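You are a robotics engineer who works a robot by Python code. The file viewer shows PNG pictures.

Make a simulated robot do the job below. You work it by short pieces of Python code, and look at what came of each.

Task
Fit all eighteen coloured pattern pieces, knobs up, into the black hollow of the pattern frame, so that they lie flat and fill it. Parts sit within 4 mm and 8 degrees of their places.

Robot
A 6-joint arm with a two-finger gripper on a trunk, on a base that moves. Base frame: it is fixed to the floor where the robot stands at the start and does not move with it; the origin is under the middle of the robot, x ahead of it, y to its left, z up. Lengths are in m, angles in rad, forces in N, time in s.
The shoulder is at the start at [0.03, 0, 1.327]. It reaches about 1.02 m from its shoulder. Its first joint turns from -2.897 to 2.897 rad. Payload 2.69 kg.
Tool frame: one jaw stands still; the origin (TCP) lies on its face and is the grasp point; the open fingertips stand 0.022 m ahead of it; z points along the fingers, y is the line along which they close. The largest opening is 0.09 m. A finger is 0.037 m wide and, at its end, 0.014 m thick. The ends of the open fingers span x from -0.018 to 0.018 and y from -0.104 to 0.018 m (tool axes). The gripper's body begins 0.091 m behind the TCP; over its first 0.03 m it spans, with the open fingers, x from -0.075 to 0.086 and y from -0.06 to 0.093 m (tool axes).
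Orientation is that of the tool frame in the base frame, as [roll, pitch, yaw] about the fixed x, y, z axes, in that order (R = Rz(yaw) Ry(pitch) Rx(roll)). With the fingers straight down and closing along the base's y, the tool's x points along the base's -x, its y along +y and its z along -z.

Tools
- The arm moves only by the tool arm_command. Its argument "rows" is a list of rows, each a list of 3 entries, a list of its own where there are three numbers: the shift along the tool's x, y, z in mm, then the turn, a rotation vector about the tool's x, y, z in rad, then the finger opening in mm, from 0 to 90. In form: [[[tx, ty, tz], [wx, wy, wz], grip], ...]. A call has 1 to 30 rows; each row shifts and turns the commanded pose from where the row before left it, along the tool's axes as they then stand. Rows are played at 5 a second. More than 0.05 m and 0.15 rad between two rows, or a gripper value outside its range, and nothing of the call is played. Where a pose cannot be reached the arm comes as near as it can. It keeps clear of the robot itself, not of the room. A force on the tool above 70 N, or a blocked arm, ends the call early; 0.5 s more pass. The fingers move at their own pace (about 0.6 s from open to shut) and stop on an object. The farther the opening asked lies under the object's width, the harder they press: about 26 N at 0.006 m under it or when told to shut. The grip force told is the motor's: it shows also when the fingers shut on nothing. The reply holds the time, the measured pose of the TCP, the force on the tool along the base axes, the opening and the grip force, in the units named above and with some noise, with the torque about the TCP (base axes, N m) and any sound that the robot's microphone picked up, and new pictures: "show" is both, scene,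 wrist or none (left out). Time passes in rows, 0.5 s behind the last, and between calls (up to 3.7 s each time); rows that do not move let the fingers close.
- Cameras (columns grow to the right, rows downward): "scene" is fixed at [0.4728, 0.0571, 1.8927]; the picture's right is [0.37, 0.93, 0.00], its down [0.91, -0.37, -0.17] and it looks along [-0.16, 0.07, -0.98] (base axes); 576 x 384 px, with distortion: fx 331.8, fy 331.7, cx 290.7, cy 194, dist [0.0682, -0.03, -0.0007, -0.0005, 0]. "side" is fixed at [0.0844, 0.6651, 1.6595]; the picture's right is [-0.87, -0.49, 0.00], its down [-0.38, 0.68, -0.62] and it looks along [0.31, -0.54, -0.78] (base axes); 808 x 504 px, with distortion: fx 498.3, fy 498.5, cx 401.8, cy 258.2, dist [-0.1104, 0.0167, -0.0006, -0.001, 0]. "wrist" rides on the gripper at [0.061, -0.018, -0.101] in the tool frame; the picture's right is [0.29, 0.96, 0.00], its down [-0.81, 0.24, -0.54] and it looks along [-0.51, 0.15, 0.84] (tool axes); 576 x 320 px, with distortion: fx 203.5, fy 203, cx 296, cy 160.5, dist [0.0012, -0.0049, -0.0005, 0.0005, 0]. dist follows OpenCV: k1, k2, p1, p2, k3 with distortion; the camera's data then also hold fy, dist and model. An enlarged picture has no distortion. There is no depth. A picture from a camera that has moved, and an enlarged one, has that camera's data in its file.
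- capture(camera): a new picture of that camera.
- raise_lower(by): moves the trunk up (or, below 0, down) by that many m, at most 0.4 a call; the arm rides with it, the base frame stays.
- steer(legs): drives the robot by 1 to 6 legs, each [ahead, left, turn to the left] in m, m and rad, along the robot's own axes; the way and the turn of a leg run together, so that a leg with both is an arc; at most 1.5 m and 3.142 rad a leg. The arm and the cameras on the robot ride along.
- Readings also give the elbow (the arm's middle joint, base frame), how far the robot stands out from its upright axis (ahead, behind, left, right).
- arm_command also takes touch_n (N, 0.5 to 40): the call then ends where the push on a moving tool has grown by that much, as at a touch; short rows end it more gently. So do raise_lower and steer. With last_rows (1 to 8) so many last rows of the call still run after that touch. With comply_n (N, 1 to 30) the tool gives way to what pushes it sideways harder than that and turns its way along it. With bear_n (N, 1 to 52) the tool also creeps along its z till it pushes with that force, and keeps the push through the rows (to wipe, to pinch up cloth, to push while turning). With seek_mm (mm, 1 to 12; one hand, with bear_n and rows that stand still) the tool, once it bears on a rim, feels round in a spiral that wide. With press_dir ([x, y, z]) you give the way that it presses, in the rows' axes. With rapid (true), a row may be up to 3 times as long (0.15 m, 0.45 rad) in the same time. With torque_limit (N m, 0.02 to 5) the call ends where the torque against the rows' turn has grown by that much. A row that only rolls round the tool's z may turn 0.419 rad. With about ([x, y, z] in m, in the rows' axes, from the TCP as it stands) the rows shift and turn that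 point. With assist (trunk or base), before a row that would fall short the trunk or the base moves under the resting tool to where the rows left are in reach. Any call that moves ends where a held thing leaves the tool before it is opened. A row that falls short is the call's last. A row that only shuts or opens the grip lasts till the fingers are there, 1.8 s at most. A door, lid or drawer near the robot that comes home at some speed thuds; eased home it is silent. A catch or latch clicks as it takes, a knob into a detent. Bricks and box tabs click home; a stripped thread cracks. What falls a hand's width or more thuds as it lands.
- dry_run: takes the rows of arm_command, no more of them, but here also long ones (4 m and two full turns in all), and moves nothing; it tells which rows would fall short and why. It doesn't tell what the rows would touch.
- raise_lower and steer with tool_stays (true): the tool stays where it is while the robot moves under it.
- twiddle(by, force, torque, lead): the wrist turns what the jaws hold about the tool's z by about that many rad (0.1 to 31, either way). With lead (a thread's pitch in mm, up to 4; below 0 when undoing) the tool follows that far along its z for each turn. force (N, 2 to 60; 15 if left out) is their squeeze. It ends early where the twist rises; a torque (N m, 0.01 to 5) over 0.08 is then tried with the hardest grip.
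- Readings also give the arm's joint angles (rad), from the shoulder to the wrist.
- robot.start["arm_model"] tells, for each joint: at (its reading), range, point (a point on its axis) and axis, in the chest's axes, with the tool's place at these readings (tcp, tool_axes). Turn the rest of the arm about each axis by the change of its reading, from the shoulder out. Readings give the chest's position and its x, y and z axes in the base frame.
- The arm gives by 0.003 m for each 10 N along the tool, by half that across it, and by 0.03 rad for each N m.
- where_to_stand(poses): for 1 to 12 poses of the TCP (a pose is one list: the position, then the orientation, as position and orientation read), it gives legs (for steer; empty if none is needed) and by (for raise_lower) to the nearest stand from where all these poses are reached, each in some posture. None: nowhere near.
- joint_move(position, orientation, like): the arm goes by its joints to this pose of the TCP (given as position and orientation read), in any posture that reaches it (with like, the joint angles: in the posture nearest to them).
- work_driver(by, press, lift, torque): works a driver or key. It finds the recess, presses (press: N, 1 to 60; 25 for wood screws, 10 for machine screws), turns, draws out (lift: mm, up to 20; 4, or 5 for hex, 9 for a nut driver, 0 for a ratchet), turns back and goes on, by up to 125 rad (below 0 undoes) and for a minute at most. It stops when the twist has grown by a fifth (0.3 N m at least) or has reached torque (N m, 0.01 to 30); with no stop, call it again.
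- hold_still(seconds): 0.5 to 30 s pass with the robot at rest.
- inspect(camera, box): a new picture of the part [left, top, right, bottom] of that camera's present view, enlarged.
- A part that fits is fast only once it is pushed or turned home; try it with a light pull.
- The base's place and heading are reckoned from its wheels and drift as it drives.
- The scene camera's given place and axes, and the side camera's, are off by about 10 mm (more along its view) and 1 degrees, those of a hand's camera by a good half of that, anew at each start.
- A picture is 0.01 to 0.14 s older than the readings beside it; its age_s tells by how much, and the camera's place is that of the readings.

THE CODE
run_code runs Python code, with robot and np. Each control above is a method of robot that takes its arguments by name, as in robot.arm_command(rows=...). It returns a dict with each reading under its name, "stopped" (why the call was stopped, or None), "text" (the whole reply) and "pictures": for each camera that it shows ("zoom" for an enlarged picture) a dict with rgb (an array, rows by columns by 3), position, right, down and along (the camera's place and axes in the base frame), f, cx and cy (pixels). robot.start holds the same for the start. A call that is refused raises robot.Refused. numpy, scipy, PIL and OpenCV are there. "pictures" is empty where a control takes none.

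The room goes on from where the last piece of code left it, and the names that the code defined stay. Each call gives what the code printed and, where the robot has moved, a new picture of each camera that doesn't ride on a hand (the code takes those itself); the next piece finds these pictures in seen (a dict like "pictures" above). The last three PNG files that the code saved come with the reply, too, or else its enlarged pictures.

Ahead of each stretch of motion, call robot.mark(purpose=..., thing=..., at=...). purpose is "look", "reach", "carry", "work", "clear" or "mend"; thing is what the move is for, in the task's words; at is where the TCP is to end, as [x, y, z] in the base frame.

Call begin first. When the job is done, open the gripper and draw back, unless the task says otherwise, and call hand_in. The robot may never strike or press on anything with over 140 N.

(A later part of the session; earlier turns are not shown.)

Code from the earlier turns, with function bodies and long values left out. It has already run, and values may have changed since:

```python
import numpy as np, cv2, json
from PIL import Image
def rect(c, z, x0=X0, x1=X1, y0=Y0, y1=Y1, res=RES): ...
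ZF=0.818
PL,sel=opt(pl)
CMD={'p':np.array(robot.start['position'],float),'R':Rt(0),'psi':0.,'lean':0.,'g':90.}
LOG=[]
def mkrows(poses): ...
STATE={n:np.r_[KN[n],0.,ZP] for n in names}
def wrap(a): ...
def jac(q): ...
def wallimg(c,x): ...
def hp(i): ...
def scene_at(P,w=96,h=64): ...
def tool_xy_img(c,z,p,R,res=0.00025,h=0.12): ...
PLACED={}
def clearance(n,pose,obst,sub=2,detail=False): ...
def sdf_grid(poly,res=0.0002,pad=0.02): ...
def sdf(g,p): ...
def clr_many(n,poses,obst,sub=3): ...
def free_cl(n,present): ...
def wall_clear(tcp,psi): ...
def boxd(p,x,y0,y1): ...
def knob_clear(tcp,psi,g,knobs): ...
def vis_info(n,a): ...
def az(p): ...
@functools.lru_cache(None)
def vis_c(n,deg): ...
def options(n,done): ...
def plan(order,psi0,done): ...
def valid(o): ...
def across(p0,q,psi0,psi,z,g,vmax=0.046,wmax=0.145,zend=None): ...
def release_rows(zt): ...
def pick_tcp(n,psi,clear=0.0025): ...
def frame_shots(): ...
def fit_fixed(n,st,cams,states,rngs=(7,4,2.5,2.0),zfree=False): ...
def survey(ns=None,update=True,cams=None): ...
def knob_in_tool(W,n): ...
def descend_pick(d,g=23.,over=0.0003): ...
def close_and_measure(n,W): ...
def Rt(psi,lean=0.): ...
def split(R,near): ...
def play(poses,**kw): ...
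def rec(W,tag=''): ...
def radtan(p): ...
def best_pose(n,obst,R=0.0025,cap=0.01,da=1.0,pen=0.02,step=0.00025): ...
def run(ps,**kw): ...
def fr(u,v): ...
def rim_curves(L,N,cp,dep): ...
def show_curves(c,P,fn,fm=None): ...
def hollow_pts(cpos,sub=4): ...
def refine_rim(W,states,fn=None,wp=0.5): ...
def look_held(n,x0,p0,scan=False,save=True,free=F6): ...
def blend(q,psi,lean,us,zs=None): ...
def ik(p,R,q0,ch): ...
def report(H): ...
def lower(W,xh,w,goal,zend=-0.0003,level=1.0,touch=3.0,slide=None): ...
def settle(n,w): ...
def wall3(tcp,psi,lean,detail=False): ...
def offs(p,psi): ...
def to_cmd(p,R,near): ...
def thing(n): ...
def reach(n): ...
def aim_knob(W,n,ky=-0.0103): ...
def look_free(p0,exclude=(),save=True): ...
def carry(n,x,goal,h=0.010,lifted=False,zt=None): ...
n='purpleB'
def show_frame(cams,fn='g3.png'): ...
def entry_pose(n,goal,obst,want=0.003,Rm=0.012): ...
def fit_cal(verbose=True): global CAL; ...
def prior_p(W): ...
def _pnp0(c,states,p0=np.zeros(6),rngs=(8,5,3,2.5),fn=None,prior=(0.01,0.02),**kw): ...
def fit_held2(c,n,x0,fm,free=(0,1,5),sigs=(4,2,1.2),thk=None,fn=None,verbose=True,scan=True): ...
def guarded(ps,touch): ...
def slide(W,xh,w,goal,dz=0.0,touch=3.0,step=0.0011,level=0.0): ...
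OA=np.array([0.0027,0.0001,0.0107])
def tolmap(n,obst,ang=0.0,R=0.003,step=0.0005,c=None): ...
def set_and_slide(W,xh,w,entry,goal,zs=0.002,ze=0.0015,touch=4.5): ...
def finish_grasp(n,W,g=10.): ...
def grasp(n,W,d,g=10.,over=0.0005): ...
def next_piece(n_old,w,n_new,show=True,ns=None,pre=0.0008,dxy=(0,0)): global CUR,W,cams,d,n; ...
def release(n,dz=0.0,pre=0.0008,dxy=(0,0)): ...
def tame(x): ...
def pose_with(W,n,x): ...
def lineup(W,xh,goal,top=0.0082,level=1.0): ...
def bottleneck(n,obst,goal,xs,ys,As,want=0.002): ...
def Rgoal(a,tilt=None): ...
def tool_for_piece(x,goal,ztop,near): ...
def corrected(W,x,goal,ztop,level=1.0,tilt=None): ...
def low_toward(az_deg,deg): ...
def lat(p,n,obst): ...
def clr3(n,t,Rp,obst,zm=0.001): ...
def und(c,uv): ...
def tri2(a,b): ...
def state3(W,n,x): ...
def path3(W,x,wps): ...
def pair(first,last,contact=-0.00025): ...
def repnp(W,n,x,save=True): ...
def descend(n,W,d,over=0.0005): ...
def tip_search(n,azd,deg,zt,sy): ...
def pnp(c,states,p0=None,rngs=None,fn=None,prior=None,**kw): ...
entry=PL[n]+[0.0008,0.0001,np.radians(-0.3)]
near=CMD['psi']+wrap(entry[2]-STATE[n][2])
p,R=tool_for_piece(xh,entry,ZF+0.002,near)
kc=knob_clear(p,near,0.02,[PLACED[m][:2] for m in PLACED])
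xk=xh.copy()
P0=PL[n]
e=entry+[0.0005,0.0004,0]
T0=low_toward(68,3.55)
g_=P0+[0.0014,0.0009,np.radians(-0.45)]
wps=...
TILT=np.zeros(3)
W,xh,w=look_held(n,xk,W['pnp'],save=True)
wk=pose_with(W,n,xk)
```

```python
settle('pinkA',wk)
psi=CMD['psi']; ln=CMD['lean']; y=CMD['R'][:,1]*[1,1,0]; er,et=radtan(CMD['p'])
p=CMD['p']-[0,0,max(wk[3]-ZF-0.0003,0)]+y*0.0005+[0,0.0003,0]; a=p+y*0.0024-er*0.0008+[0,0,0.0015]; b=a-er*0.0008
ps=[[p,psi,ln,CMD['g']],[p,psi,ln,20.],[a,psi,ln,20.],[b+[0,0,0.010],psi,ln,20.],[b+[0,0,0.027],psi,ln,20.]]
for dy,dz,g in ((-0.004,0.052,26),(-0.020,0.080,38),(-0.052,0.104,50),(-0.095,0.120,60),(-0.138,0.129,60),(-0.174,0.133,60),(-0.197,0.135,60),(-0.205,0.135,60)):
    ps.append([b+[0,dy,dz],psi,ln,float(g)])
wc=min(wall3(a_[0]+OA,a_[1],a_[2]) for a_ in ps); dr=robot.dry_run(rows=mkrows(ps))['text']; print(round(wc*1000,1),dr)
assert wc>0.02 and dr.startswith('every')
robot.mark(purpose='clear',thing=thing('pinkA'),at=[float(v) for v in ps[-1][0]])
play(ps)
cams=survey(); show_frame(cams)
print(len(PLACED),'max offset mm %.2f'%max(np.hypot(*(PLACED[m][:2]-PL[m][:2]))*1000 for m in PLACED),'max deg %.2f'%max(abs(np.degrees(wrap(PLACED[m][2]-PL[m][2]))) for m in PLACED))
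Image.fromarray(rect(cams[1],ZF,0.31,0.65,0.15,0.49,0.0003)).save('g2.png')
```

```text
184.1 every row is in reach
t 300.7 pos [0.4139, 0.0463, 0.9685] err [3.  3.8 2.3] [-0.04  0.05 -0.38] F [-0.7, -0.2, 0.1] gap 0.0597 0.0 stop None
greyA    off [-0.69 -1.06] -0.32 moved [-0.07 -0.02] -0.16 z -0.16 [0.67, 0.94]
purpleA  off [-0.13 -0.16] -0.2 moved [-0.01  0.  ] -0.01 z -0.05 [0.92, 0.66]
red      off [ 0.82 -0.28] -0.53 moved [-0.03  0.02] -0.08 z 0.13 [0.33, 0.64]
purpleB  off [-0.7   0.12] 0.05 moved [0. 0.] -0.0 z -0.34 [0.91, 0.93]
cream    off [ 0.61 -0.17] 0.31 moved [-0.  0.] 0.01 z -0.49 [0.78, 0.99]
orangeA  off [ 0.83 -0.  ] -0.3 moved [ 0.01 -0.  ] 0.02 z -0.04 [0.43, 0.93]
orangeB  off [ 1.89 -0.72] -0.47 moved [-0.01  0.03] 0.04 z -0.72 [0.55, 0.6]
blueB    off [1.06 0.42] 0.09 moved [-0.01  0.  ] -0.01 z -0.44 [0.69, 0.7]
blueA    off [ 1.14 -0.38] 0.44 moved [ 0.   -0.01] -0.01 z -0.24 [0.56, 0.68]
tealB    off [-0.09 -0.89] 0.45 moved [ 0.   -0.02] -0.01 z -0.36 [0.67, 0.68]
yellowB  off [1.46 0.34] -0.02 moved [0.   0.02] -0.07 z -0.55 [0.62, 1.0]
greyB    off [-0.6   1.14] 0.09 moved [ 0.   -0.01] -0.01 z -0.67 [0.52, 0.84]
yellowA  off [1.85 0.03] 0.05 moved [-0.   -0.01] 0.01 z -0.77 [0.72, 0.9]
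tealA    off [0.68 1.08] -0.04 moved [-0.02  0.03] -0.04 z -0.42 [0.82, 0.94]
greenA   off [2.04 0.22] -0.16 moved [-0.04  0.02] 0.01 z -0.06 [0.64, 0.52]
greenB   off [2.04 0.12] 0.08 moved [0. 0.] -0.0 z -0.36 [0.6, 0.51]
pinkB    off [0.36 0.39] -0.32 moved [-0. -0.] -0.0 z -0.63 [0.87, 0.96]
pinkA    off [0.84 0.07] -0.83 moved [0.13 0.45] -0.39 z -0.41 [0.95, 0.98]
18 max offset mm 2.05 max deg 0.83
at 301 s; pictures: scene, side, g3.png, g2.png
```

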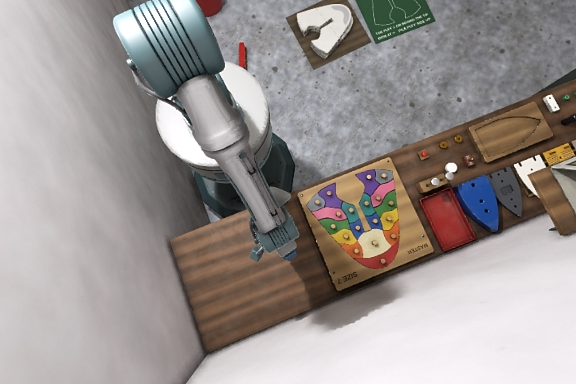

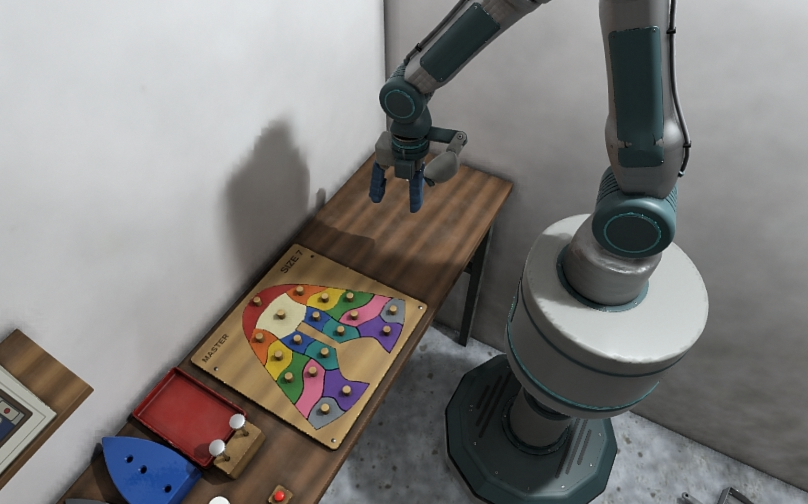

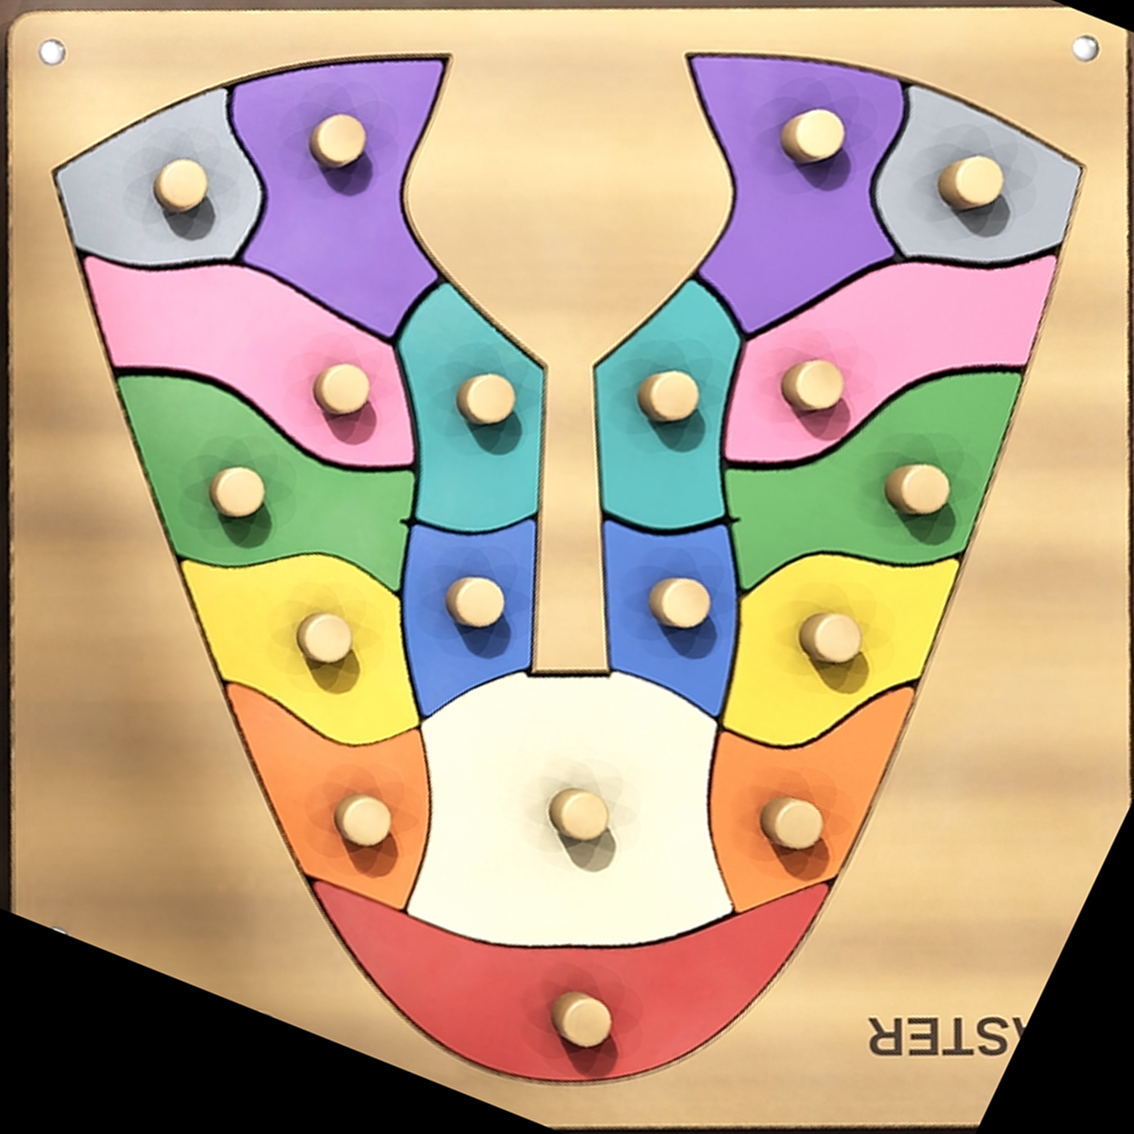

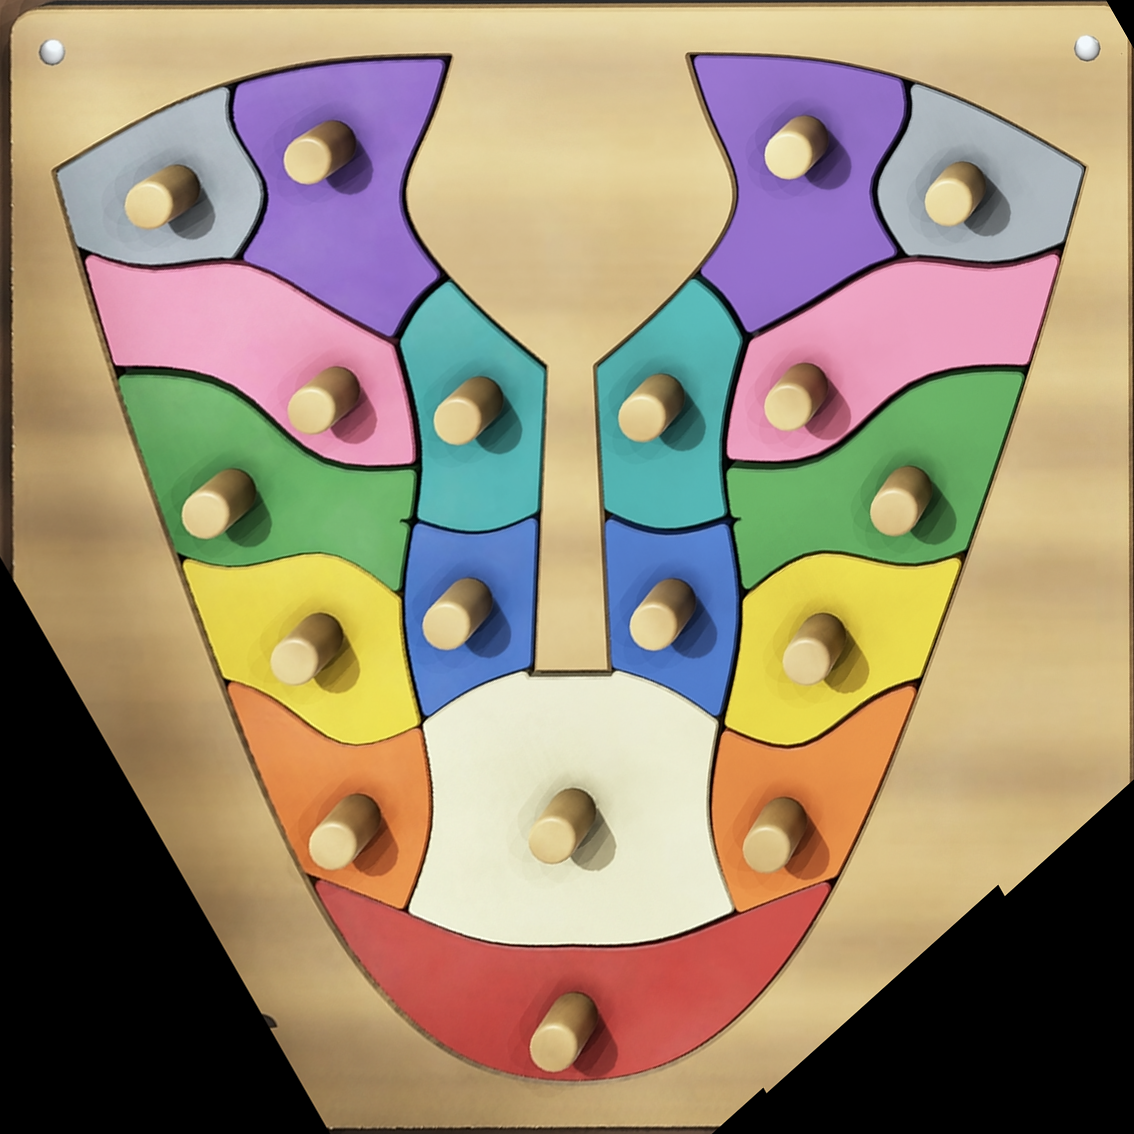

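Request:
hand_in()

```text
Handed in.
```

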